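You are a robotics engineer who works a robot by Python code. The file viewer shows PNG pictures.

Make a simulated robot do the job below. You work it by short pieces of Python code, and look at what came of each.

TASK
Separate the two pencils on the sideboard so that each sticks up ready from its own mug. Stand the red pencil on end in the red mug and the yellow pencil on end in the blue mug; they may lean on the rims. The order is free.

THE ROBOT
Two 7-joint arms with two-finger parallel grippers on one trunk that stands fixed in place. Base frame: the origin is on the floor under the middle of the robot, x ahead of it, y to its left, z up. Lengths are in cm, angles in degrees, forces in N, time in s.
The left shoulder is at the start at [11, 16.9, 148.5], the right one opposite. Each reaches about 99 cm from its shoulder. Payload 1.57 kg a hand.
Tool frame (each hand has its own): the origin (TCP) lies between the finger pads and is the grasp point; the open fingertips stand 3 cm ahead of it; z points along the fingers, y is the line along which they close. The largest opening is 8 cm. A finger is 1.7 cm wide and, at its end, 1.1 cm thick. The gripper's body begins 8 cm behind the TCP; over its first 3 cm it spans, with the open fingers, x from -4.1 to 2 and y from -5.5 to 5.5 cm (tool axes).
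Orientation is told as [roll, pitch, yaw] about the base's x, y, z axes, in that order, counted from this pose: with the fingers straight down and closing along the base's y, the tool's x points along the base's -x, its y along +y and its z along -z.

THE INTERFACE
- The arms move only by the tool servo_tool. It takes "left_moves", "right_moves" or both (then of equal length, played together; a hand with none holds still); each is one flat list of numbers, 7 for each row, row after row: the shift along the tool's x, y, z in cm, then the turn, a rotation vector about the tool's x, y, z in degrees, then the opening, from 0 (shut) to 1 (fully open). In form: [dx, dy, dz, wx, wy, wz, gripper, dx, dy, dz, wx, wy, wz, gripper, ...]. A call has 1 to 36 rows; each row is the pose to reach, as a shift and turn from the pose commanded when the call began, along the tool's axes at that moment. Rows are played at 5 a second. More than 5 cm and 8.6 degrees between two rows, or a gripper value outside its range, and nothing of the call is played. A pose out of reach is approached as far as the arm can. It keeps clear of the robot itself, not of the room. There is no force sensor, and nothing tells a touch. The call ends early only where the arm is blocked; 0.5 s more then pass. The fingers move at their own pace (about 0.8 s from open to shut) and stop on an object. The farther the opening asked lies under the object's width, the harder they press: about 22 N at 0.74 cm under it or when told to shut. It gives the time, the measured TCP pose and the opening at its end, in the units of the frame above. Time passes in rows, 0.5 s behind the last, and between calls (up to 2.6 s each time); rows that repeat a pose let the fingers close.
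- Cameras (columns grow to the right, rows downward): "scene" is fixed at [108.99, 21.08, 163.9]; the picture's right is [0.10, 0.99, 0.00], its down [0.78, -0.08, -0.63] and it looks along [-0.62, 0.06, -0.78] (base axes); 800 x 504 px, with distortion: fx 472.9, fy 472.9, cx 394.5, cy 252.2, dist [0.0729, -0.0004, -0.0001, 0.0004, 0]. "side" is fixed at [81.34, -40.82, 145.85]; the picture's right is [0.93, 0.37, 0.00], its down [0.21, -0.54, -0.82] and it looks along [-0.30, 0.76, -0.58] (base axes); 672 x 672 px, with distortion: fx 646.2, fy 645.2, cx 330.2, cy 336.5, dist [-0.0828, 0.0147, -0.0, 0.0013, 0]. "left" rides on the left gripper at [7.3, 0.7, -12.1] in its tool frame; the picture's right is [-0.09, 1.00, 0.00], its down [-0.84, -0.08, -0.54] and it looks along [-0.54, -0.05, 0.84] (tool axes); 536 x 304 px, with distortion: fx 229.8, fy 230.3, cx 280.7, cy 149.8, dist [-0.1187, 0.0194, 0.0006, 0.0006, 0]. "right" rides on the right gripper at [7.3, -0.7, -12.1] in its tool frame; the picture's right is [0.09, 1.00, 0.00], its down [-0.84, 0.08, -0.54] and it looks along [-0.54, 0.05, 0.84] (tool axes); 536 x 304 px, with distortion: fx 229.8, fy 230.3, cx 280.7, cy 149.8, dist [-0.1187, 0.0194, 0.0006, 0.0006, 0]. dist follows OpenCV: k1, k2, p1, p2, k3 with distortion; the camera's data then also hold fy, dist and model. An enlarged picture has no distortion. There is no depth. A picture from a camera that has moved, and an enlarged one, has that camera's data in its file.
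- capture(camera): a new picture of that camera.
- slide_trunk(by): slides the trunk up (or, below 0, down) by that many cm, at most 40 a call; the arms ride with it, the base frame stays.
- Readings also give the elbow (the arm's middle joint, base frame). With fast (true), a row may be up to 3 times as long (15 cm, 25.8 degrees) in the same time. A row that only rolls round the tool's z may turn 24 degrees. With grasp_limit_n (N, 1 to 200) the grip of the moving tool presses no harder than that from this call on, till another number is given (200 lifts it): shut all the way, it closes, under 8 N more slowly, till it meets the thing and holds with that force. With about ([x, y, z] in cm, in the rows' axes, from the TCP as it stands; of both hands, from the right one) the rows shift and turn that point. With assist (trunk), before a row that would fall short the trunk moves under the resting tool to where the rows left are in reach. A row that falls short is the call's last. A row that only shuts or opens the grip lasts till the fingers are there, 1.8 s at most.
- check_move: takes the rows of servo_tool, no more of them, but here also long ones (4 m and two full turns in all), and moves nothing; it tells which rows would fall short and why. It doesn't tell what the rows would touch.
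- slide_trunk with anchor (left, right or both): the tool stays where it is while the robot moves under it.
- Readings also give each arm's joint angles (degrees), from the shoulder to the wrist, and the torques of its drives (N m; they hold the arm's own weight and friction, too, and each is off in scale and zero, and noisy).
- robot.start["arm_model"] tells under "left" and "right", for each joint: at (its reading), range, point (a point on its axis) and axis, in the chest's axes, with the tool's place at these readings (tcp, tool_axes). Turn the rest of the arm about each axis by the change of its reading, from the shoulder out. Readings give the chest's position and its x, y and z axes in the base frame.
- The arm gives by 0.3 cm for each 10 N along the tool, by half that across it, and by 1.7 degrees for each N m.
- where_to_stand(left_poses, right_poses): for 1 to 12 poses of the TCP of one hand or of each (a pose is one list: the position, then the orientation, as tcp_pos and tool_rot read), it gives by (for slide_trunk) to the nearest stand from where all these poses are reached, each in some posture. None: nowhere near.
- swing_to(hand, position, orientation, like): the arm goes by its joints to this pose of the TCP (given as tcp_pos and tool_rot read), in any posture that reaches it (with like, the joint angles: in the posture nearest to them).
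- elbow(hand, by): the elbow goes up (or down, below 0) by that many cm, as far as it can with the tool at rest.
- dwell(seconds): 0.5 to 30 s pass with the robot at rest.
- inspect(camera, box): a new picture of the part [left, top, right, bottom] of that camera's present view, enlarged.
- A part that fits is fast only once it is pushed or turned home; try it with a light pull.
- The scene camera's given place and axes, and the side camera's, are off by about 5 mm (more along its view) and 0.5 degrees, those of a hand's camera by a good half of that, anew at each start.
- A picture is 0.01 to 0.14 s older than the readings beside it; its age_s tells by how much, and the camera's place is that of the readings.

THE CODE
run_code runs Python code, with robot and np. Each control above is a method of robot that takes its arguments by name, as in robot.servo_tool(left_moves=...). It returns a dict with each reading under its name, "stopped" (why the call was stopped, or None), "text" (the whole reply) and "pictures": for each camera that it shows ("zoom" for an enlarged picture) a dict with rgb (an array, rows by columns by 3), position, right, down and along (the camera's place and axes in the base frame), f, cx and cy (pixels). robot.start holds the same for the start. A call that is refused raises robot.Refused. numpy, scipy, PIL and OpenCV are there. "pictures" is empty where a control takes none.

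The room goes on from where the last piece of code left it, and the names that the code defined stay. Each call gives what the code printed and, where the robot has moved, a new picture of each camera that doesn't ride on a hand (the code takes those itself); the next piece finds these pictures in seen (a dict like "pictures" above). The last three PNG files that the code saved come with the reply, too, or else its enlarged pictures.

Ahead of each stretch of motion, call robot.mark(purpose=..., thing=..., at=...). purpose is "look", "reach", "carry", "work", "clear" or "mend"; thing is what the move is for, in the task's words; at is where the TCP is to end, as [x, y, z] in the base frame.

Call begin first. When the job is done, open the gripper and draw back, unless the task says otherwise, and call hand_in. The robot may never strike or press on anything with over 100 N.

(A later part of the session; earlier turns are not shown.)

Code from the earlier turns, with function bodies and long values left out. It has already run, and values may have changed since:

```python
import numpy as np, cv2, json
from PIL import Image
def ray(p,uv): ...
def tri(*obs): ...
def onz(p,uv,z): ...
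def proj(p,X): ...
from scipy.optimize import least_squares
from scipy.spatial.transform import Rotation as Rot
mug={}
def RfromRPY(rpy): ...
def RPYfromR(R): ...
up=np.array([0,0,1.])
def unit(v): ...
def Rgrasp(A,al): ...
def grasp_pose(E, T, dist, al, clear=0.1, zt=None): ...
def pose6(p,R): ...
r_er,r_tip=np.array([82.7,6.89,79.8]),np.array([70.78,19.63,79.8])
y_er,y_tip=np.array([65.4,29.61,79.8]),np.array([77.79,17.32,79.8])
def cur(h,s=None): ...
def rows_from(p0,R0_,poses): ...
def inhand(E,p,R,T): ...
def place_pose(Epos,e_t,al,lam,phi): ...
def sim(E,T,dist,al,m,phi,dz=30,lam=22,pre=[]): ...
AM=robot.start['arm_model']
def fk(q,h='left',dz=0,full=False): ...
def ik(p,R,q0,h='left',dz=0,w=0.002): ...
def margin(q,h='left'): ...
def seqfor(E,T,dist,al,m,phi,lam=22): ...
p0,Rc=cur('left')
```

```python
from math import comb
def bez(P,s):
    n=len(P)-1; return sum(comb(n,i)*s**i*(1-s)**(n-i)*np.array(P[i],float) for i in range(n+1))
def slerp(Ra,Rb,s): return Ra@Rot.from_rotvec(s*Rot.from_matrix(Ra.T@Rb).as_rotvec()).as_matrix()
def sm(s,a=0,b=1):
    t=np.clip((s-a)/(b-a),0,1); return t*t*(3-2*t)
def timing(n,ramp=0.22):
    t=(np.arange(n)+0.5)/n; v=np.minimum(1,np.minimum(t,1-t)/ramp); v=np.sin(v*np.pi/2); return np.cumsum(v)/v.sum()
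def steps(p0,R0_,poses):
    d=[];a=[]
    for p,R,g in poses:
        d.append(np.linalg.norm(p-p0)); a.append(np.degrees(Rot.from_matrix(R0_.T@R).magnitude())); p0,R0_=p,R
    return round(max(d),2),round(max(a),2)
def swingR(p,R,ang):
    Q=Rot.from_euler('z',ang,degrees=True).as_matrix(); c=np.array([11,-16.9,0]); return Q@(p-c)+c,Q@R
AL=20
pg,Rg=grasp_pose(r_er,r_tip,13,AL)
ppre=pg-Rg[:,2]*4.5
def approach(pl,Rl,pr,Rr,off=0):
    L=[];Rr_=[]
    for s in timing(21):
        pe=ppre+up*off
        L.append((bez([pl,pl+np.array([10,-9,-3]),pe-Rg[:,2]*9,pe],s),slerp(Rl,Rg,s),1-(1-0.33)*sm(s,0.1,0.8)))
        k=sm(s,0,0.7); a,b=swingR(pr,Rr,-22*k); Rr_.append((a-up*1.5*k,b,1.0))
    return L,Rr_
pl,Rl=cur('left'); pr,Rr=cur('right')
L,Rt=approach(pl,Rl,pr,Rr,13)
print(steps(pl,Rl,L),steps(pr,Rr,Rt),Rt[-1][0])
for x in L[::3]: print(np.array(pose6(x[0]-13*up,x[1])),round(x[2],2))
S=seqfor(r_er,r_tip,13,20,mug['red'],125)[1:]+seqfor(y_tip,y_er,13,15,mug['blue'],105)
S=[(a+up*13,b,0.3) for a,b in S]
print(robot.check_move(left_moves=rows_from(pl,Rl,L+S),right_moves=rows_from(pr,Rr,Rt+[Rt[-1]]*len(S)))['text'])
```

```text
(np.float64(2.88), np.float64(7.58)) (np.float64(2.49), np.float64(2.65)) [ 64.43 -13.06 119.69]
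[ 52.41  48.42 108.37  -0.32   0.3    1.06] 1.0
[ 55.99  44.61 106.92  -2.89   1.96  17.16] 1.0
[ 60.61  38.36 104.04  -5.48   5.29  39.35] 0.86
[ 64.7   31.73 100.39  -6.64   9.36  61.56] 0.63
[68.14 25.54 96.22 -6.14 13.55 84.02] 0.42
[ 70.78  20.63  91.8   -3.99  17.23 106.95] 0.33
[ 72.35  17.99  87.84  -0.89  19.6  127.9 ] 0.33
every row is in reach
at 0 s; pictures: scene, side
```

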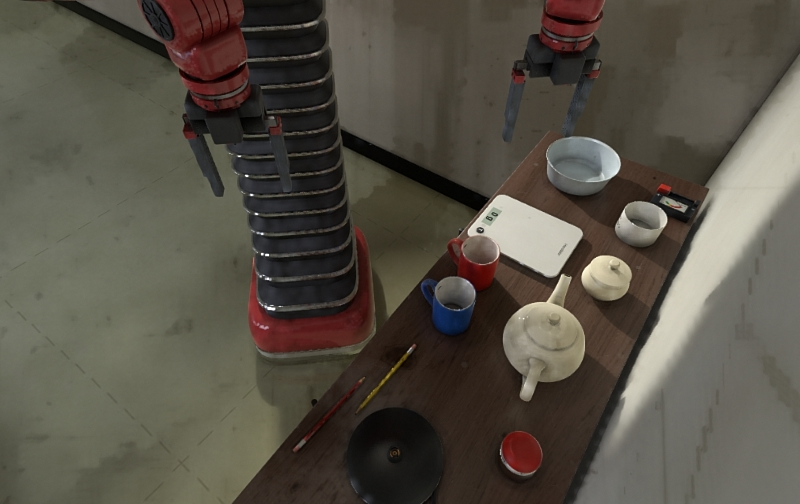

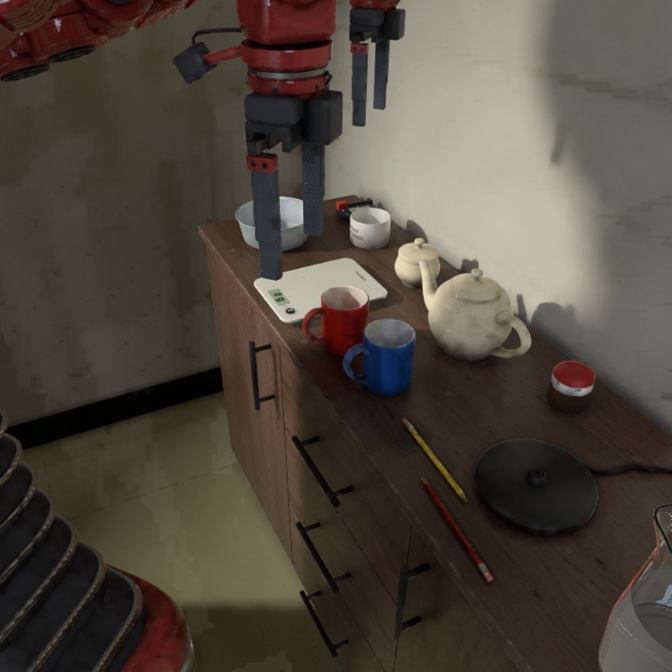

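```python
def zoom(cam,X,half,src=None):
    p=(src or robot.start['pictures'])[cam] if cam in('scene','side') else robot.capture(camera=cam)['pictures'][cam]
    u,v=proj(p,X)[0]; H,W=p['rgb'].shape[:2]; hw=half*W/H
    box=[int(max(0,u-hw)),int(max(0,v-half)),int(min(W,u+hw)),int(min(H,v+half))]
    return robot.inspect(camera=cam,box=box)['pictures']['zoom']
Zs0={}
for cam,half in (('scene',42),('side',56),('right',30),('left',30)):
    for nm,X in (('red',(r_er+r_tip)/2),('yel',(y_er+y_tip)/2),('bm',mug['blue'][:3]),('rm',mug['red'][:3])):
        Zs0[cam,nm]=zoom(cam,X,half)
def approach(pl,Rl,pr,Rr,off=0):
    L=[];Rr_=[]
    for s in timing(21):
        pe=ppre+up*off
        L.append((bez([pl,pl+np.array([10,-9,-3]),pe-Rg[:,2]*9,pe],s),slerp(Rl,Rg,s),1-(1-0.33)*sm(s,0.1,0.8)))
        k=sm(s,0,0.85); a,b=swingR(pr,Rr,-32*k); Rr_.append((a-up*1.5*k,b,1.0))
    return L,Rr_
robot.mark(purpose='reach',thing='red pencil',at=[float(v) for v in pg])
st=robot.slide_trunk(by=-13); print(st['text'])
pl,Rl=cur('left'); pr,Rr=cur('right')
L,Rt=approach(pl,Rl,pr,Rr,0)
print(steps(pl,Rl,L),steps(pr,Rr,Rt))
kw=dict(left_moves=rows_from(pl,Rl,L),right_moves=rows_from(pr,Rr,Rt))
t=robot.check_move(**kw)['text']; print(t)
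if t.startswith('every row'):
    st=robot.servo_tool(**kw); print(st['text']); print('target',np.array(pose6(ppre,Rg)))
    Zh={c:zoom(c,pg+np.array([0,0,-1]),h) for c,h in (('scene',42),('side',56))}
    HL=robot.capture(camera='left')['pictures']['left']
    Image.fromarray(Zh['scene']['rgb']).save('a.png');Image.fromarray(Zh['side']['rgb']).save('b.png');Image.fromarray(HL['rgb']).resize((1072,608),Image.LANCZOS).save('c.png')
```

```text
time: 2.1
left_tcp_pos: [52.08, 48.63, 108.5]
left_tool_rot: [-0.2, 0.2, -0.2]
left_opening: 8.03
left_joint angles: [-19.9, 37.4, 35.3, 5.6, -23.7, -39.3, -61.0]
left_joint torques: [0.2, 7.82, -4.37, 2.24, 0.09, -0.11, -0.08]
left_elbow: [42.39, 31.91, 130.56]
right_tcp_pos: [59.01, 6.67, 108.2]
right_tool_rot: [-0.1, 0.1, -0.2]
right_opening: 8.01
right_joint angles: [25.7, 36.4, -32.3, 5.3, 19.7, -39.4, 47.2]
right_joint torques: [-0.44, 8.26, 2.59, 3.49, -0.06, -0.05, -0.05]
right_elbow: [45.65, -7.45, 130.07]
trunk travel left (down, up): [-66.8, 22.2]
chest position: [0.39, 0.04, 126.74]
chest axes: [[1.0, 0.0, -0.0031], [0.0, 1.0, -0.0009], [0.0031, 0.0009, 1.0]]
(np.float64(2.88), np.float64(7.58)) (np.float64(2.98), np.float64(3.18))
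every row is in reach
time: 7.9
left_tcp_pos: [72.54, 17.73, 86.85]
left_tool_rot: [-0.2, 19.7, 133.0]
left_opening: 2.71
left_joint angles: [-31.6, 33.8, 28.2, -6.0, 10.0, -22.1, 104.7]
left_joint torques: [0.18, 12.44, -1.98, 2.58, 0.53, 0.03, -0.03]
left_elbow: [49.52, 18.37, 119.2]
right_tcp_pos: [64.14, -22.54, 106.83]
right_tool_rot: [0.1, 0.3, -31.9]
right_opening: 8.01
right_joint angles: [57.7, 36.2, -32.0, 5.8, 19.3, -40.0, 46.9]
right_joint torques: [-0.76, 8.48, 2.57, 3.76, 0.06, -0.02, -0.07]
right_elbow: [45.33, -27.47, 128.51]
left joints allow a turn about the tool's z of: [300.0, -60.0]
right joints allow a turn about the tool's z of: [120.0, -210.0]
trunk travel left (down, up): [-66.8, 22.2]
chest position: [0.44, -0.04, 124.86]
chest axes: [[1.0, 0.0, -0.0034], [0.0, 1.0, 0.0004], [0.0034, -0.0004, 1.0]]
target [ 72.61  17.67  86.89   0.    20.   133.1 ]
at 8 s; pictures: scene, side, a.png, b.png, c.png
```

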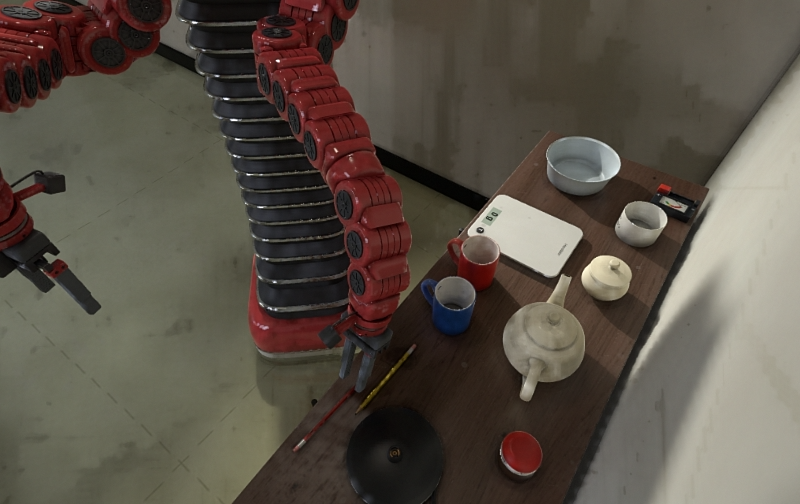

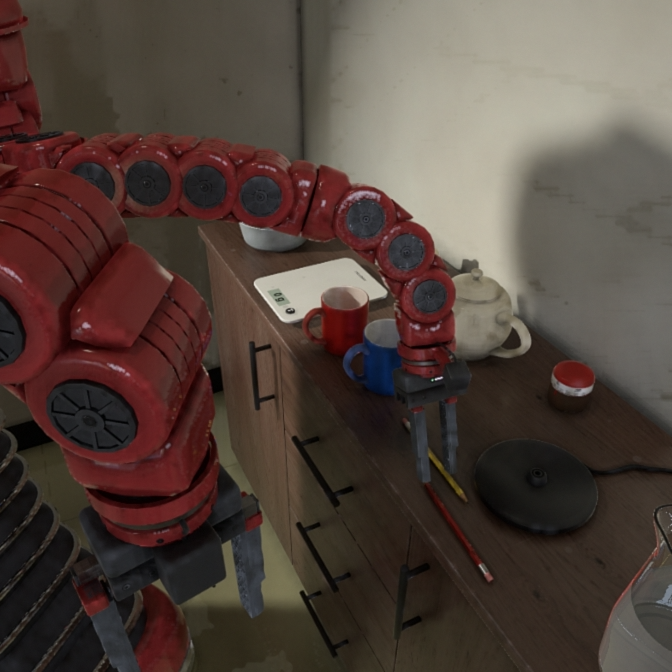

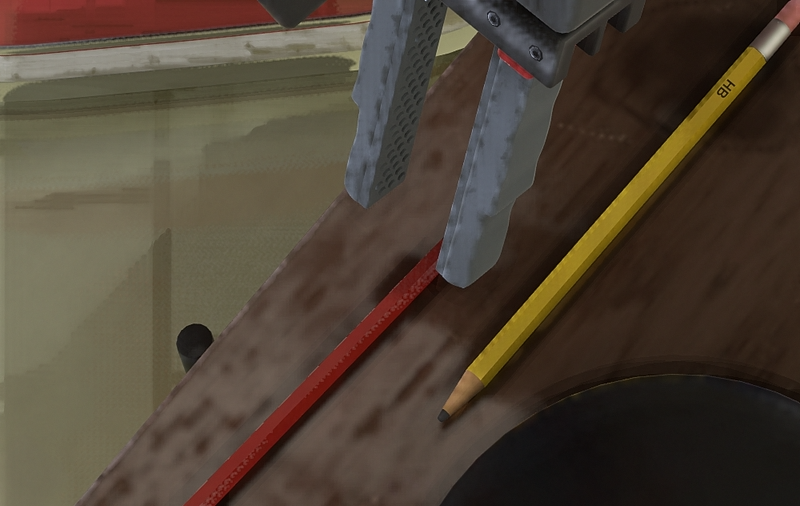

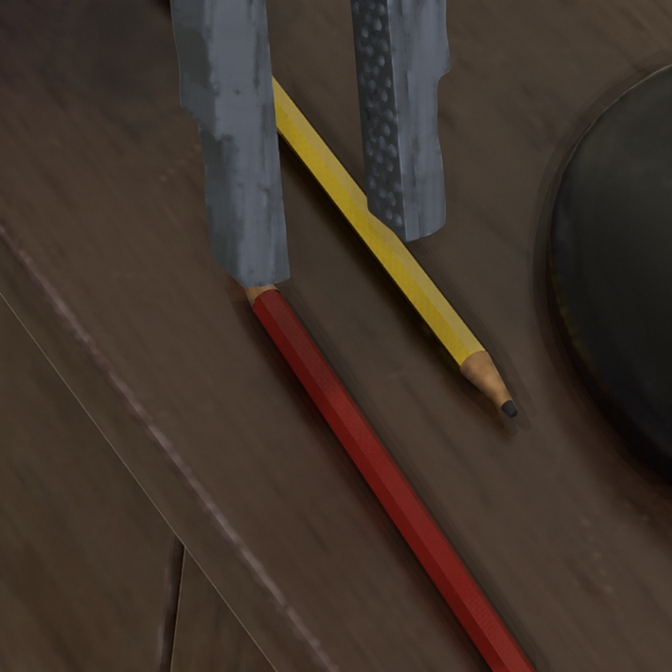

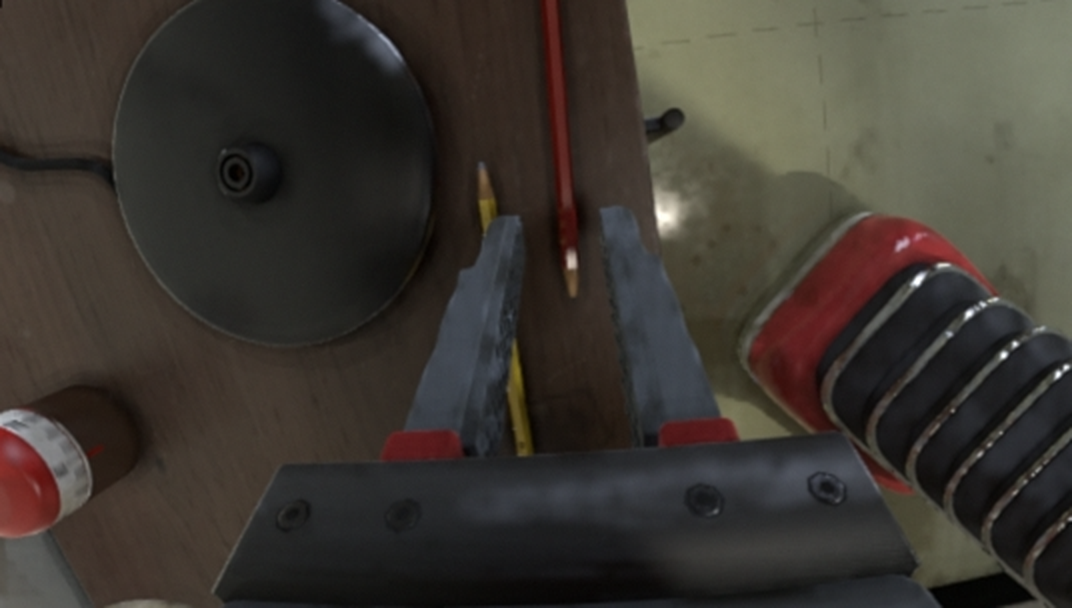

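```python
def corners(p,R,op):
    return {(sx,sy,o):p+R@np.array([0.85*sx,sy*(op/2+1.1*o),3.0]) for sx in(1,-1) for sy in(1,-1) for o in(0,1)}
def crop(Z,c,half,k,marks=[],name='a.png',gam=0.7):
    im=Z['rgb']; x0,y0=int(c[0]-half),int(c[1]-half); x0=max(0,x0);y0=max(0,y0)
    sub=im[y0:y0+2*half,x0:x0+2*half]; sub=(255*(sub/255.)**gam).astype(np.uint8)
    sub=cv2.resize(sub,None,fx=k,fy=k,interpolation=cv2.INTER_CUBIC)
    for u,v in marks: cv2.circle(sub,(int((u-x0+.5)*k),int((v-y0+.5)*k)),3,(0,255,0),-1)
    Image.fromarray(sub).save(name); print(name,'origin',x0,y0,'k',k)
ph,Rh=cur('left'); C=corners(ph,Rh,st['left_opening'])
Zh['left']=robot.inspect(camera='left',box=[220,70,340,160])['pictures']['zoom']
for cam,nm,half,k in (('scene','a.png',110,4),('side','b.png',140,3),('left','c.png',140,3)):
    uv=proj(Zh[cam],np.array(list(C.values())))
    print(cam,dict(zip(C.keys(),uv.round(1).tolist())))
    crop(Zh[cam],uv.mean(0),half,k,uv,nm)
```

```text
scene {(1, 1, 0): [360.2, 198.9], (1, 1, 1): [333.9, 175.9], (1, -1, 0): [426.4, 256.6], (1, -1, 1): [453.8, 280.5], (-1, 1, 0): [399.9, 168.8], (-1, 1, 1): [373.7, 146.3], (-1, -1, 0): [465.7, 225.3], (-1, -1, 1): [492.8, 248.6]}
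a.png origin 303 102 k 4
side {(1, 1, 0): [297.3, 275.0], (1, 1, 1): [251.7, 289.5], (1, -1, 0): [408.2, 239.8], (1, -1, 1): [452.6, 225.7], (-1, 1, 0): [259.3, 241.0], (-1, 1, 1): [214.4, 255.1], (-1, -1, 0): [368.5, 206.8], (-1, -1, 1): [412.2, 193.1]}
b.png origin 193 100 k 3
left {(1, 1, 0): [322.1, 135.8], (1, 1, 1): [374.2, 131.3], (1, -1, 0): [195.2, 146.8], (1, -1, 1): [144.3, 151.2], (-1, 1, 0): [326.3, 206.6], (-1, 1, 1): [375.6, 202.6], (-1, -1, 0): [206.1, 216.5], (-1, -1, 1): [157.8, 220.5]}
c.png origin 122 36 k 3
at 8 s; pictures: a.png, b.png, c.png
```

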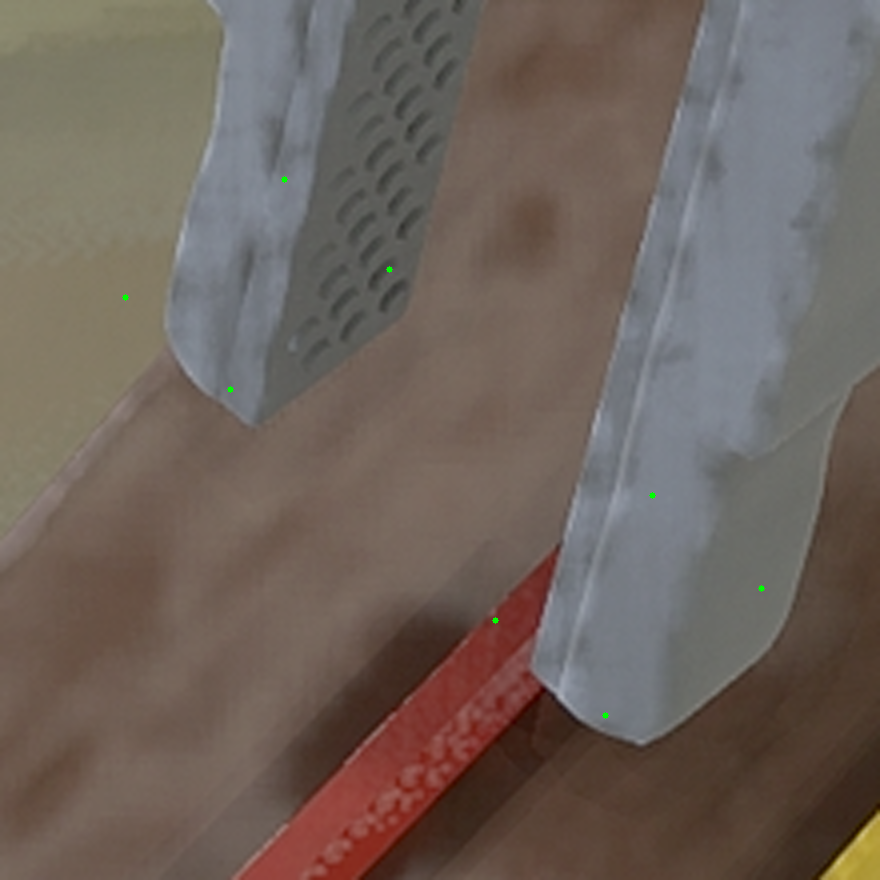

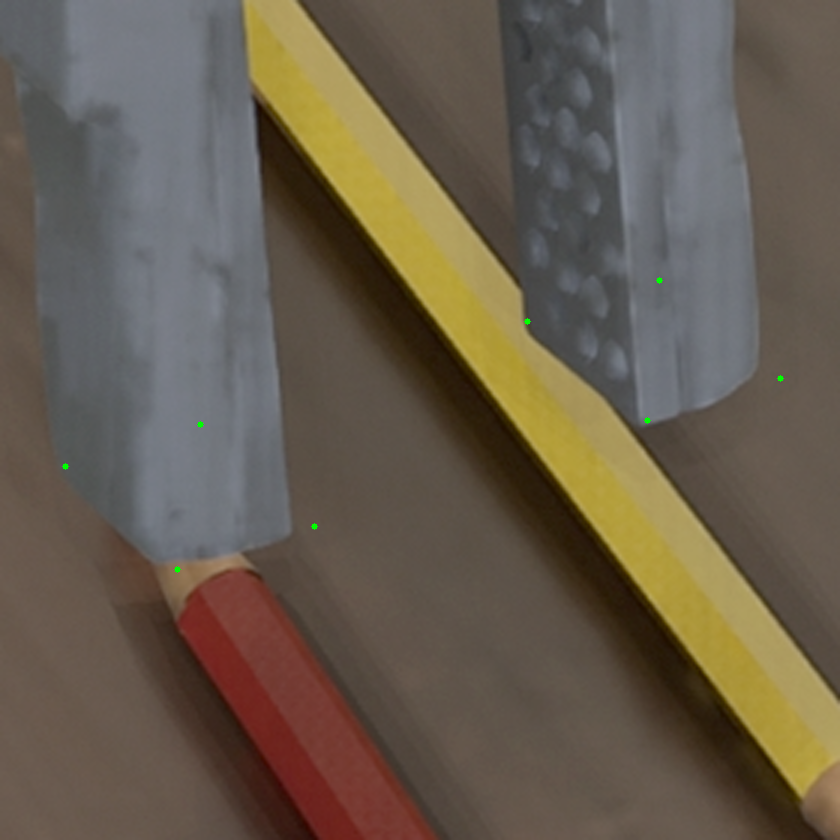

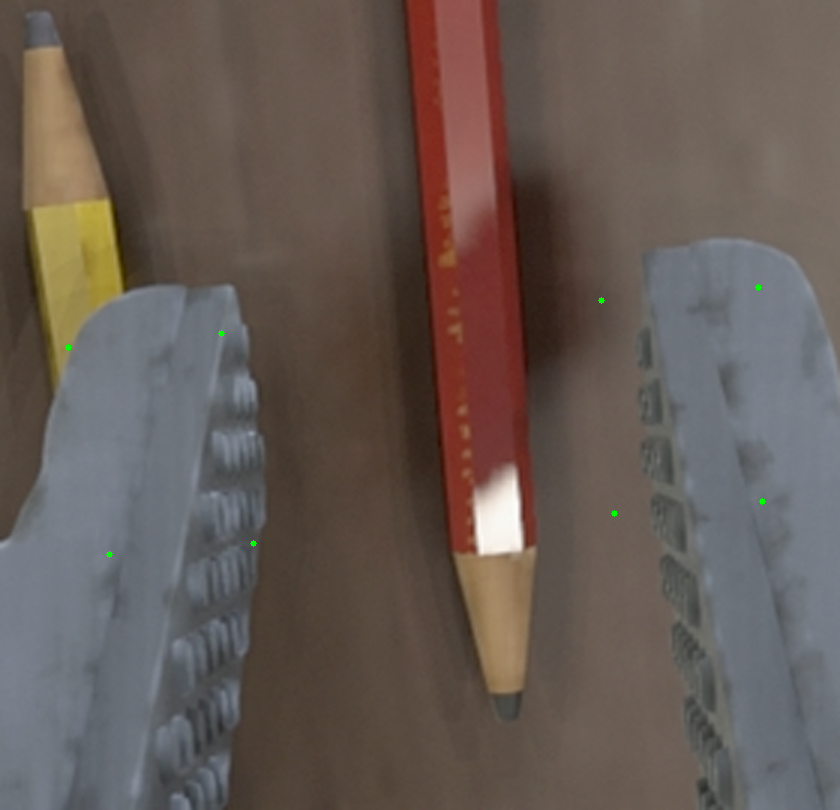

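```python
def cz(o,k,xy): return (o[0]+xy[0]/k-.5,o[1]+xy[1]/k-.5)
sc={(1,1,0):cz((303,102),4,(255,427)),(1,-1,0):cz((303,102),4,(532,668)),(-1,1,0):cz((303,102),4,(407,317))}
sd={(1,1,0):cz((193,100),3,(291,535)),(1,-1,0):cz((193,100),3,(641,426)),(-1,-1,0):cz((193,100),3,(525,328))}
lf={(1,1,0):cz((122,36),3,(645,251)),(1,-1,0):cz((122,36),3,(233,286))}
X={}
for k in [(1,1,0),(1,-1,0)]:
    X[k],e=tri((Zh['scene'],sc[k]),(Zh['side'],sd[k])); print(k,X[k],e,'pred',C[k],'diff',X[k]-C[k])
print('gap',np.linalg.norm(X[1,1,0]-X[1,-1,0]))
off=(X[1,1,0]+X[1,-1,0]-C[1,1,0]-C[1,-1,0])/2; print('cam - robot',off)
def axisfit(Z,kind,E,T):
    # centre line of the painted shaft from its silhouette
    im=Z['rgb'].astype(float); a,b=proj(Z,np.array([E+(T-E)*0.16,E+(T-E)*0.86])); d=(b-a)/np.linalg.norm(b-a); n=np.array([-d[1],d[0]])
    from scipy.ndimage import map_coordinates
    r,g,bl=im[...,0],im[...,1],im[...,2]
    F=(r-g)/(r+g+bl+10) if kind=='red' else ((r+g)/2-bl)/(r+g+bl+10)
    th=0.13 if kind=='red' else 0.12
    ts=np.arange(-40,40,.25); P=[];W=[]
    for s in np.linspace(0,1,60):
        c=a+(b-a)*s; q=c+ts[:,None]*n
        if q.min()<0 or q[:,0].max()>im.shape[1]-1 or q[:,1].max()>im.shape[0]-1: continue
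        f=map_coordinates(F,[q[:,1],q[:,0]],order=1)>th
        if f.sum()<20: continue
        i=np.where(f)[0]; P.append(c+n*(ts[i[0]]+ts[i[-1]])/2); W.append(ts[i[-1]]-ts[i[0]])
    P=np.array(P);W=np.array(W); ok=abs(W-np.median(W))<0.15*np.median(W); P=P[ok]
    N=np.linalg.svd(np.array([ray(Z,p)[1] for p in P]))[2][-1]
    dist=np.linalg.norm((E+T)/2-Z['position'])
    print(kind,ok.sum(),'width cm',np.median(W)/Z['f']*(((E+T)/2-Z['position'])@Z['along']))
    return N,np.array(Z['position'])
axes={}
for nm,kind,E,T in (('red','red',r_er,r_tip),('yel','yel',y_er,y_tip)):
    pls=[axisfit(Zs0[c,nm],kind,E,T) for c in ('scene','side')]
    d=unit(T-E); o=[]
    for Q in (E,T):
        o.append(np.linalg.solve(np.array([pls[0][0],pls[1][0],d]),[pls[0][0]@pls[0][1],pls[1][0]@pls[1][1],d@Q]))
    print(nm,o); axes[nm]=o
print(tri((Zh['scene'],(442,419)),(Zh['side'],(512,413))))
```

```text
(1, 1, 0) [72.73 15.66 83.86] [0.15, 0.15] pred [72.79 15.49 84.31] diff [-0.06  0.17 -0.45]
(1, -1, 0) [74.82 17.6  83.87] [0.14, 0.14] pred [74.77 17.34 84.32] diff [ 0.05  0.26 -0.44]
gap 2.8499293731545237
cam - robot [-0.    0.22 -0.45]
red 35 width cm 0.9714213022538842
red 60 width cm 1.1675868817764246
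red [array([82.7 ,  6.89, 79.25]), array([70.78, 19.63, 79.29])]
yel 24 width cm 1.9084774162666762
yel 60 width cm 1.2396050409157777
yel [array([65.15, 29.36, 80.06]), array([77.7 , 17.23, 79.51])]
(array([77.71, 17.38, 79.76]), [0.16, 0.16])
at 8 s; pictures: none, as the robot has not moved
```

```python
from scipy.ndimage import map_coordinates
def axisfit(Z,kind,E,T,show=None,rng=(0.16,0.86),w=40):
    im=Z['rgb'].astype(float); a,b=proj(Z,np.array([E+(T-E)*rng[0],E+(T-E)*rng[1]])); d=(b-a)/np.linalg.norm(b-a); n=np.array([-d[1],d[0]])
    r,g,bl=im[...,0],im[...,1],im[...,2]
    F=(r-g) if kind=='red' else (g-bl)
    ts=np.arange(-w,w,.25); P=[];W=[];ed=[]
    for s in np.linspace(0,1,60):
        c=a+(b-a)*s; q=c+ts[:,None]*n
        if q.min()<0 or q[:,0].max()>im.shape[1]-1 or q[:,1].max()>im.shape[0]-1: continue
        f=map_coordinates(F,[q[:,1],q[:,0]],order=1); bg=np.percentile(f,20); f=f>bg+0.3*(f.max()-bg)
        i=np.where(f)[0]; P.append(c+n*(ts[i[0]]+ts[i[-1]])/2); W.append(ts[i[-1]]-ts[i[0]]); ed+=[c+n*ts[i[0]],c+n*ts[i[-1]]]
    P=np.array(P);W=np.array(W); ok=abs(W-np.median(W))<0.15*np.median(W); P=P[ok]
    N=np.linalg.svd(np.array([ray(Z,p)[1] for p in P]))[2][-1]
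    print(kind,ok.sum(),'width cm %.2f'%(np.median(W)/Z['f']*(((E+T)/2-Z['position'])@Z['along'])))
    if show:
        v=Z['rgb'].copy()
        for e in ed: v[int(round(e[1])),int(round(e[0]))]=(0,255,0)
        Image.fromarray(v).save(show)
    return N,np.array(Z['position'])
def axis3(pls,E,T):
    d=unit(T-E); return [np.linalg.lstsq(np.array([p[0] for p in pls]+[d]),np.array([p[0]@p[1] for p in pls]+[d@Q]),rcond=None)[0] for Q in (E,T)]
for nm,E,T in (('red',r_er,r_tip),('yel',y_er,y_tip)):
    pls=[axisfit(Zs0[c,nm],nm,E,T,show=(c+'.png' if nm=='red' else None)) for c in ('scene','side')]
    axes[nm]=axis3(pls,E,T); print(nm,axes[nm])
# hand camera check: shift it so the fingertip corners agree, then intersect with the side camera
Zl=dict(Zh['left'])
def res(x):
    Z=dict(Zl); Z['position']=Zl['position']+x
    return np.concatenate([proj(Z,X[k]-off)[0]-lf[k] for k in lf]+[x*2])
s=least_squares(res,np.zeros(3)); print('hand cam shift',s.x,s.fun); Zl['position']=Zl['position']+s.x
for nm,uv,P in (('ytip',cz((122,36),3,(38,14)),y_tip),('rtip',cz((122,36),3,(508,718)),r_tip)):
    print(nm,[onz(Zl,uv,z) for z in (79.8,80.25,80.6)],'stereo',P-off)
```

```text
red 60 width cm 0.70
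red 60 width cm 0.75
red [array([82.69,  6.88, 79.66]), array([70.81, 19.66, 79.63])]
yel 60 width cm 0.79
yel 60 width cm 0.68
yel [array([65.45, 29.67, 79.74]), array([77.8 , 17.33, 79.75])]
hand cam shift [-0.06  0.41 -0.33] [-0.17  0.04  0.16 -0.02 -0.11  0.81 -0.66]
ytip [array([77.86, 17.1 , 79.8 ]), array([77.77, 17.06, 80.25]), array([77.7 , 17.03, 80.6 ])] stereo [77.79 17.1  80.25]
rtip [array([70.77, 19.47, 79.8 ]), array([70.83, 19.39, 80.25]), array([70.89, 19.32, 80.6 ])] stereo [70.78 19.41 80.25]
at 8 s; pictures: scene.png, side.png
```

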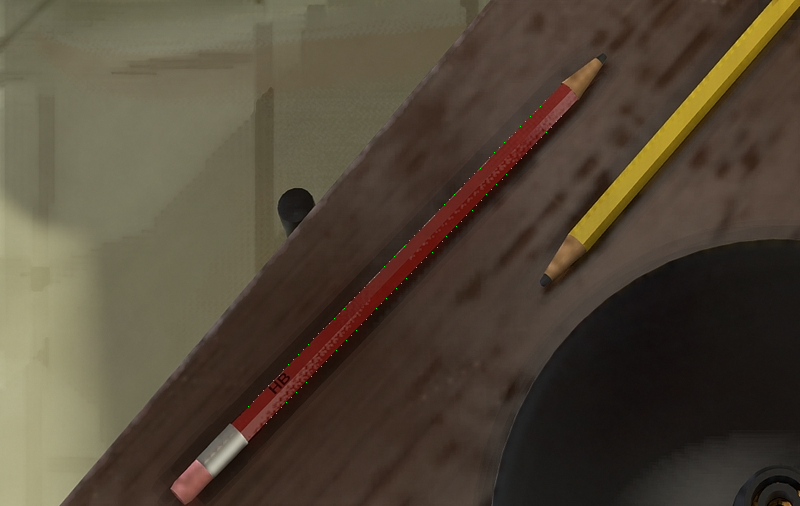

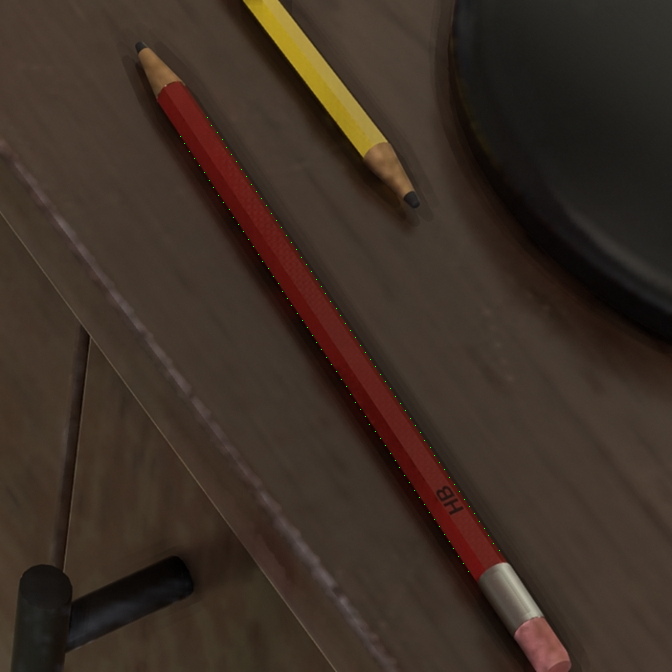

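```python
ZT=79.8
rE,rT=[np.array([a[0],a[1]-0.22,80.15]) for a in axes['red']]
yE,yT=[np.array([a[0],a[1]-0.22,80.15]) for a in axes['yel']]
pg,Rg=grasp_pose(rE,rT,13,AL,clear=0.06); print(np.array(pose6(pg,Rg)))
p0,Rc=cur('left')
P=[(p0+(pg-p0)*s,slerp(Rc,Rg,s),0.27) for s in (0.14,0.42,0.7,0.89,0.98,1)]
robot.mark(purpose='reach',thing='red pencil',at=[float(v) for v in pg])
st=robot.servo_tool(left_moves=rows_from(p0,Rc,P)); print(st['text'])
def look(X,hs=42,hd=56,box=[220,70,340,160]):
    Z={c:zoom(c,X,h) for c,h in (('scene',hs),('side',hd))}
    Z['left']=robot.inspect(camera='left',box=box)['pictures']['zoom']
    for c,n in zip(Z,'abc'): Image.fromarray(Z[c]['rgb']).save(n+'.png')
    return Z
Zg=look(pg-up*2)
```

```text
[ 73.68  16.35  82.97   0.    20.   132.91]
time: 9.5
left_tcp_pos: [73.52, 16.57, 83.77]
left_tool_rot: [0.5, 20.1, 133.1]
left_opening: 2.17
left_joint angles: [-25.5, 31.2, 22.6, -5.2, 17.7, -21.7, 106.7]
left_joint torques: [-2.15, -10.07, -5.08, -16.86, 0.6, -0.46, -0.04]
left_elbow: [50.6, 17.96, 115.9]
right_tcp_pos: [64.07, -22.54, 106.84]
right_tool_rot: [0.1, 0.2, -31.8]
right_opening: 8.01
right_joint angles: [57.3, 36.2, -31.8, 5.6, 19.4, -39.8, 46.7]
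right_joint torques: [-0.77, 8.9, 2.87, 3.61, 0.0, -0.04, -0.11]
right_elbow: [45.69, -27.37, 128.19]
left joints allow a turn about the tool's z of: [300.0, -60.0]
trunk travel left (down, up): [-64.8, 24.2]
chest position: [0.15, -0.1, 124.89]
chest axes: [[1.0, 0.0004, -0.0008], [-0.0004, 1.0, 0.0004], [0.0008, -0.0004, 1.0]]
at 10 s; pictures: scene, side, a.png, b.png, c.png
```

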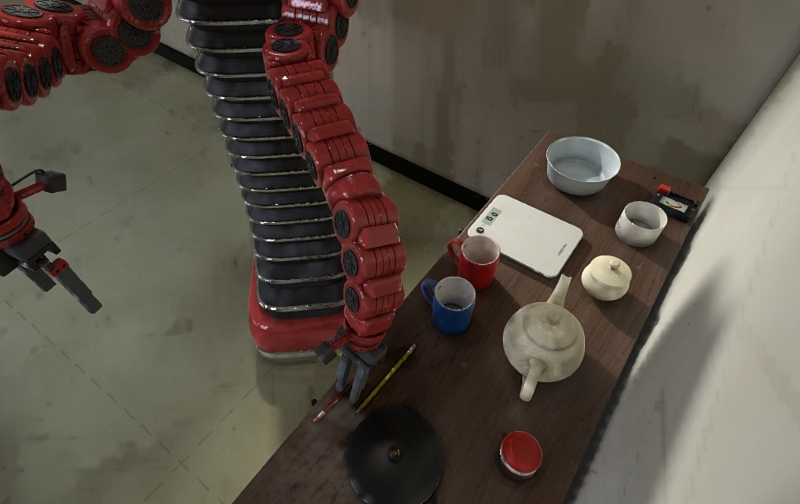

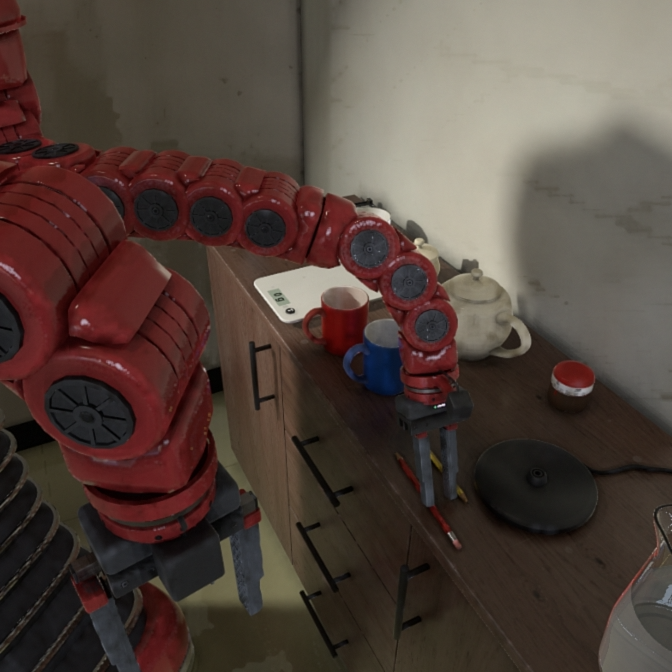

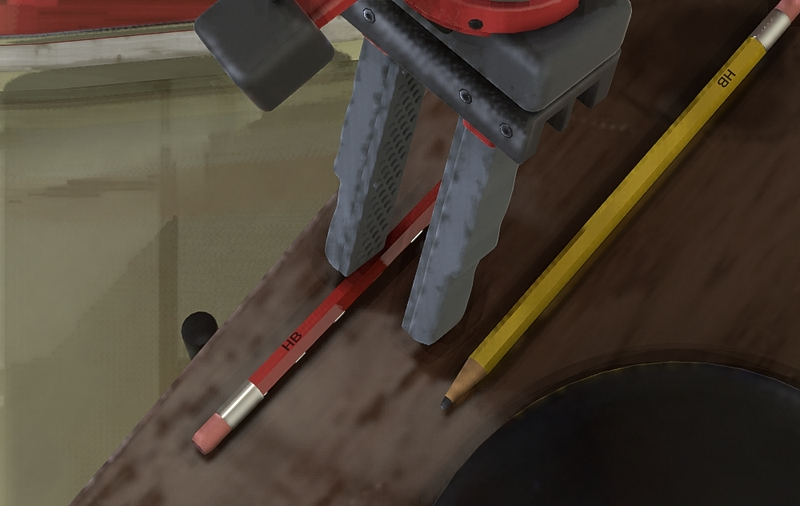

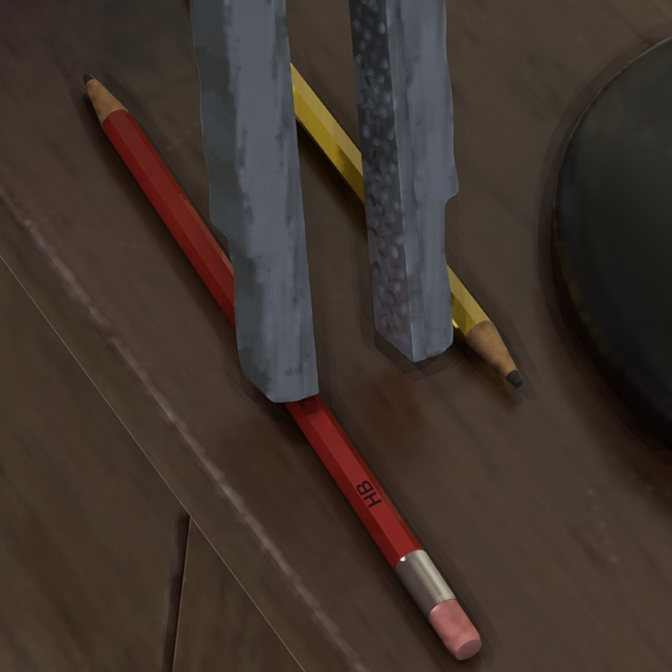

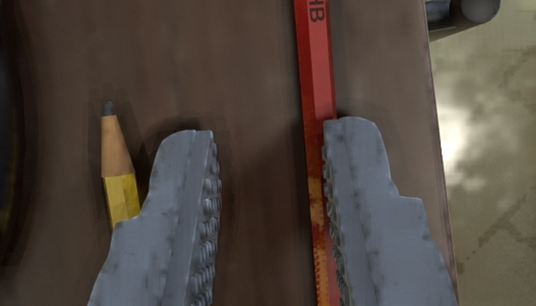

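```python
e,er=tri((Zg['scene'],(199,447)),(Zg['side'],(466,651))); print('red eraser',e,er)
print('yel tip',tri((Zg['scene'],(444,407)),(Zg['side'],(517,382))))
t=onz(Zg['side'],(86,76),79.7); print('red tip',t,np.linalg.norm(t-e))
for uv in [(2,187),(187,440),(362,668)]: 
    q=onz(Zg['side'],uv,79.35); d=unit(t-e); v=q-e; print('edge',q,'lateral',np.cross(d,v)[2])
p0,Rc=cur('left'); print(np.array(list(corners(p0,Rc,2.17).values())))
Zw={c:zoom(c,np.array([72,20,80.]),h,src=seen) for c,h in (('scene',70),('side',100))}
Image.fromarray(Zw['scene']['rgb']).save('a.png');Image.fromarray(Zw['side']['rgb']).save('b.png')
HL=robot.capture(camera='left')['pictures']['left'];Image.fromarray(HL['rgb']).resize((1072,608),Image.LANCZOS).save('c.png')
```

```text
red eraser [78.17 10.09 79.72] [0.16, 0.16]
yel tip (array([77.73, 17.37, 79.79]), [0.19, 0.19])
red tip [65.95 23.02 79.7 ] 17.79057191466707
edge [65.08 19.17 79.35] lateral 3.2723130995683034
edge [71.14 13.6  79.35] lateral 2.6939786364572704
edge [76.09  9.26 79.35] lateral 2.0774991780095755
[[73.96 14.48 81.25]
 [73.15 13.73 81.26]
 [75.55 15.96 81.24]
 [76.35 16.7  81.23]
 [72.87 15.64 80.67]
 [72.06 14.89 80.68]
 [74.45 17.12 80.65]
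 [75.26 17.87 80.64]]
at 10 s; pictures: a.png, b.png, c.png
```

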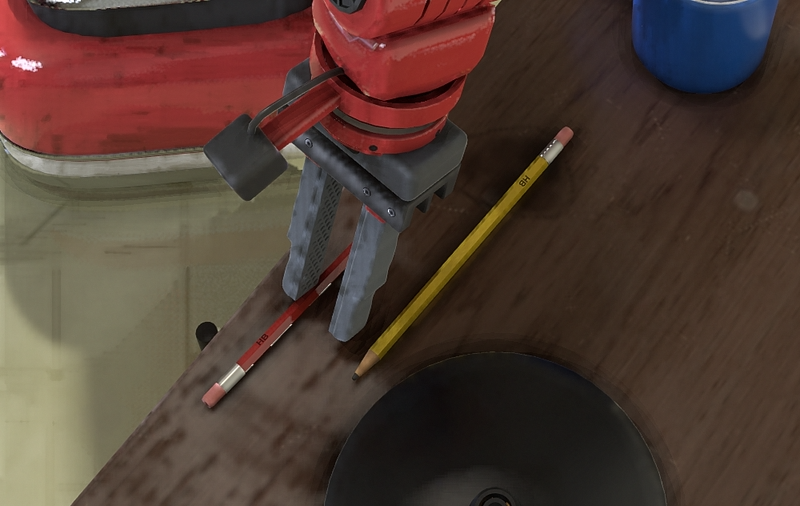

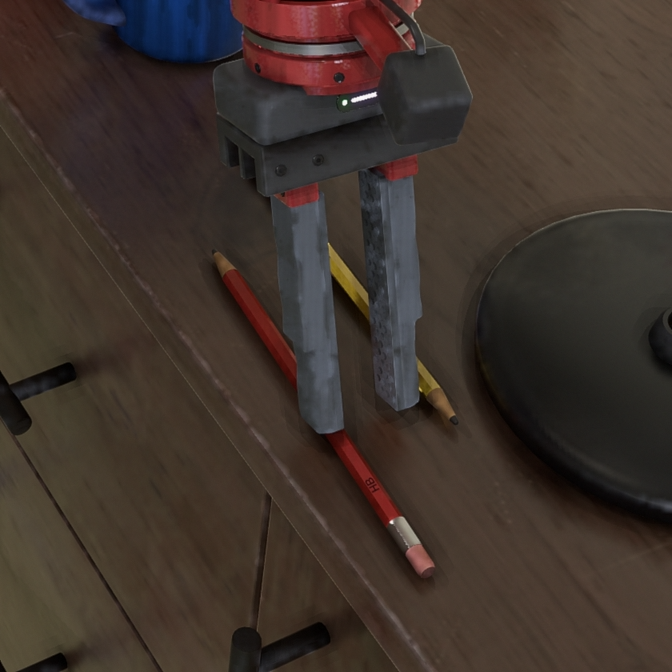

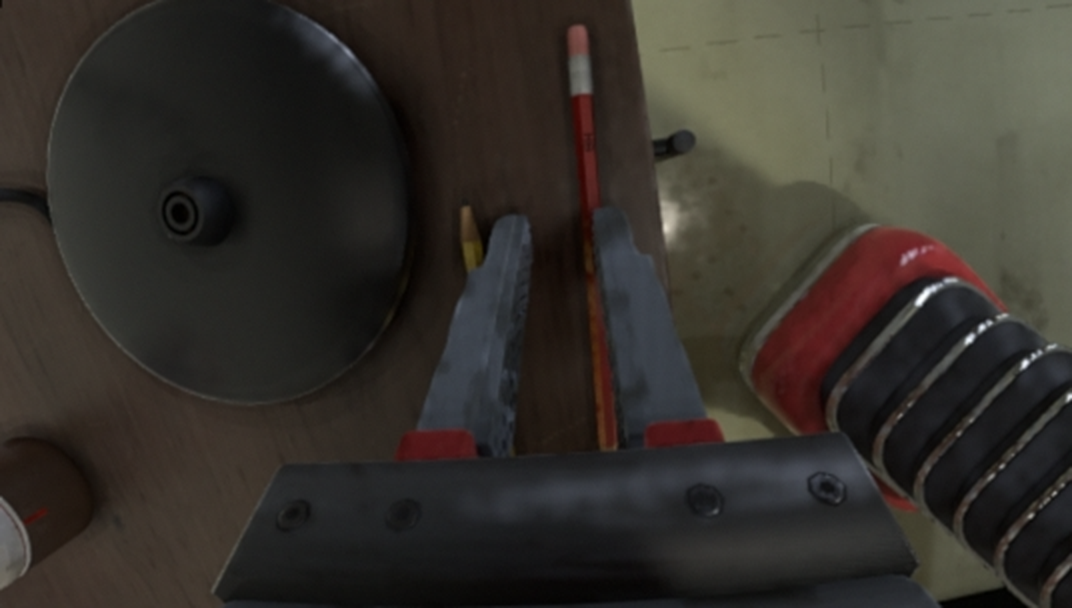

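```python
ZT=79.9
print(st['stopped'])
pc,Rcmd=pg.copy(),Rg.copy()   # commanded pose at the end of the last call
rE=np.array([78.17,10.09-0.22,80.25]); rT=np.array([65.95,23.02-0.22,80.25])
pg,Rg=grasp_pose(rE,rT,13,AL,clear=0.05)
ph=pg+up*2.4
P=[(bez([pc,pc+up*4.5,ph+up*2.2+(pc-pg)*0.2,ph],s),slerp(Rcmd,Rg,s),0.27+0.08*sm(s,0.3,0.9)) for s in (0.1,0.25,0.45,0.65,0.83,0.95,1)]
for x in P: print(x[0])
kw=dict(left_moves=rows_from(pc,Rcmd,P))
t=robot.check_move(**kw)['text']; print(t)
robot.mark(purpose='mend',thing='red pencil',at=[float(v) for v in ph])
st=robot.servo_tool(**kw); print(st['text']); print(np.array(pose6(ph,Rg)))
Zg=look(pg-up*2+np.array([2,-2,0]),hs=50,hd=70,box=[200,30,360,190])
```

```text
None
[73.58 16.42 84.19]
[73.09 16.75 85.56]
[72.03 17.47 86.6 ]
[70.79 18.32 86.8 ]
[69.76 19.02 86.36]
[69.24 19.38 85.77]
[69.08 19.48 85.46]
every row is in reach
time: 11.6
left_tcp_pos: [69.03, 19.48, 85.5]
left_tool_rot: [0.2, 20.1, 133.7]
left_opening: 2.78
left_joint angles: [-41.5, 34.2, 36.7, -5.7, 8.4, -22.3, 98.6]
left_joint torques: [1.0, 9.89, -3.0, 2.58, 0.69, 0.01, -0.09]
left_elbow: [46.77, 19.09, 118.28]
right_tcp_pos: [64.22, -22.52, 106.85]
right_tool_rot: [0.1, 0.3, -31.8]
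right_opening: 8.01
right_joint angles: [57.8, 36.9, -31.9, 5.2, 21.4, -39.5, 46.9]
right_joint torques: [-0.02, 8.12, 2.89, 3.32, -0.07, 0.06, 0.0]
right_elbow: [45.2, -27.49, 128.66]
left joints allow a turn about the tool's z of: [270.0, -70.0]
trunk travel left (down, up): [-64.8, 24.2]
chest position: [0.42, -0.05, 124.61]
chest axes: [[1.0, 0.0, -0.0034], [0.0, 1.0, 0.0004], [0.0034, -0.0004, 1.0]]
[ 69.08  19.48  85.46   0.    20.   133.38]
at 12 s; pictures: scene, side, a.png, b.png, c.png
```

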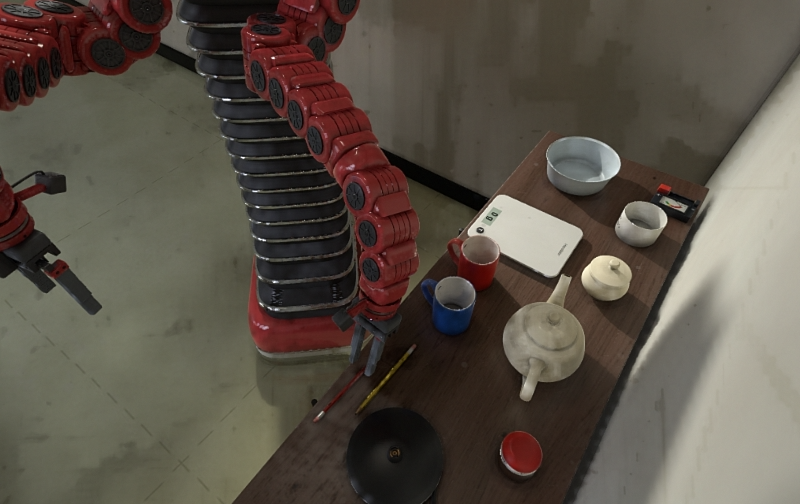

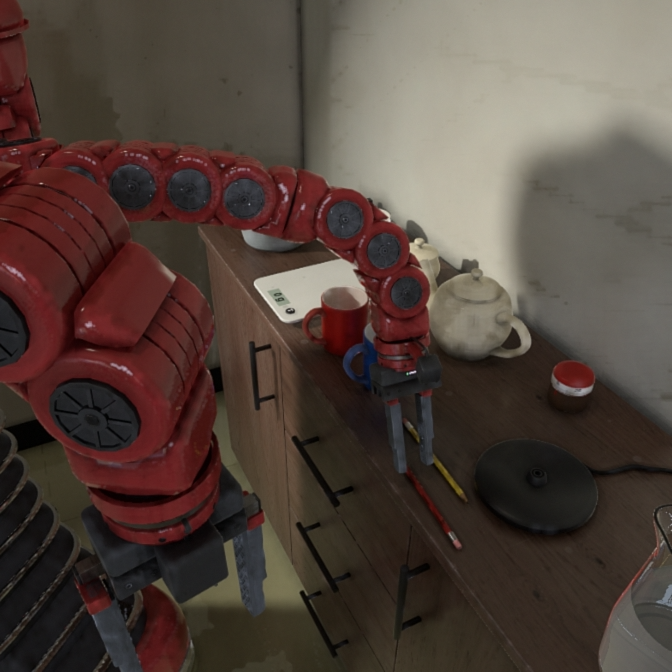

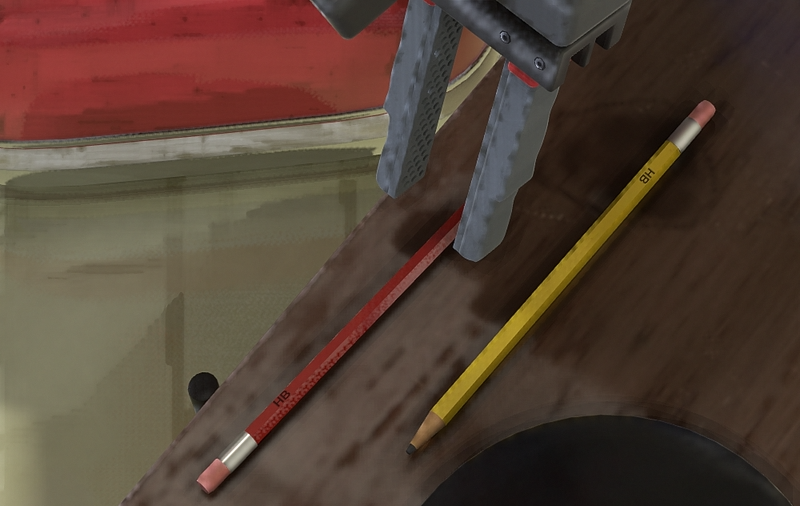

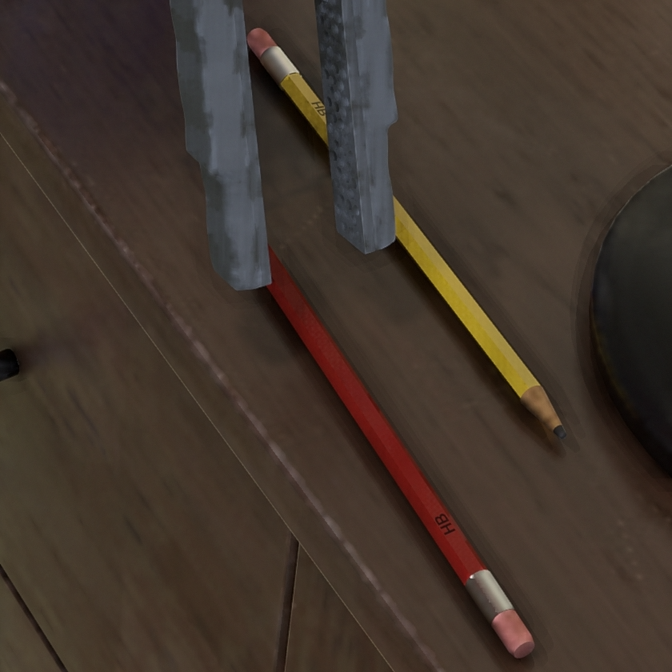

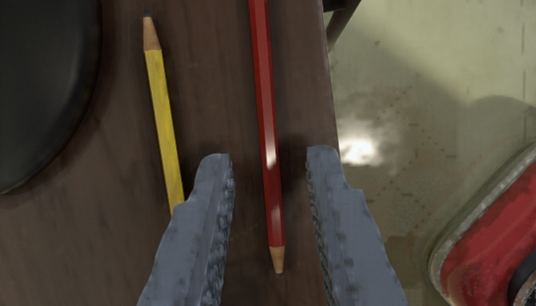

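```python
p0,Rc=cur('left')
P=[(p0+(pg-p0)*s,slerp(Rc,Rg,s),0.35) for s in (0.25,0.62,0.9,1)]
kw=dict(left_moves=rows_from(p0,Rc,P))
print(robot.check_move(**kw)['text'])
robot.mark(purpose='reach',thing='red pencil',at=[float(v) for v in pg])
st=robot.servo_tool(**kw); print(st['text']); print(np.array(pose6(pg,Rg)))
Zg=look(pg-up*2,box=[220,60,340,170])
```

```text
every row is in reach
time: 12.7
left_tcp_pos: [68.96, 19.43, 83.15]
left_tool_rot: [-0.2, 20.2, 133.2]
left_opening: 2.78
left_joint angles: [-38.2, 33.6, 34.8, -6.9, 11.2, -20.7, 96.6]
left_joint torques: [0.39, 8.31, -2.59, 0.34, 0.71, 0.29, -0.02]
left_elbow: [47.6, 19.13, 116.93]
right_tcp_pos: [64.17, -22.52, 106.87]
right_tool_rot: [0.1, 0.2, -31.8]
right_opening: 8.01
right_joint angles: [57.8, 36.9, -31.9, 5.2, 21.4, -39.5, 46.9]
right_joint torques: [-0.75, 8.83, 3.09, 3.42, -0.06, 0.01, -0.04]
right_elbow: [45.2, -27.49, 128.66]
left joints allow a turn about the tool's z of: [300.0, -70.0]
trunk travel left (down, up): [-64.8, 24.2]
chest position: [0.37, -0.06, 124.62]
chest axes: [[1.0, 0.0, -0.0029], [0.0, 1.0, 0.0004], [0.0029, -0.0004, 1.0]]
[ 69.08  19.48  83.06   0.    20.   133.38]
at 13 s; pictures: scene, side, a.png, b.png, c.png
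```

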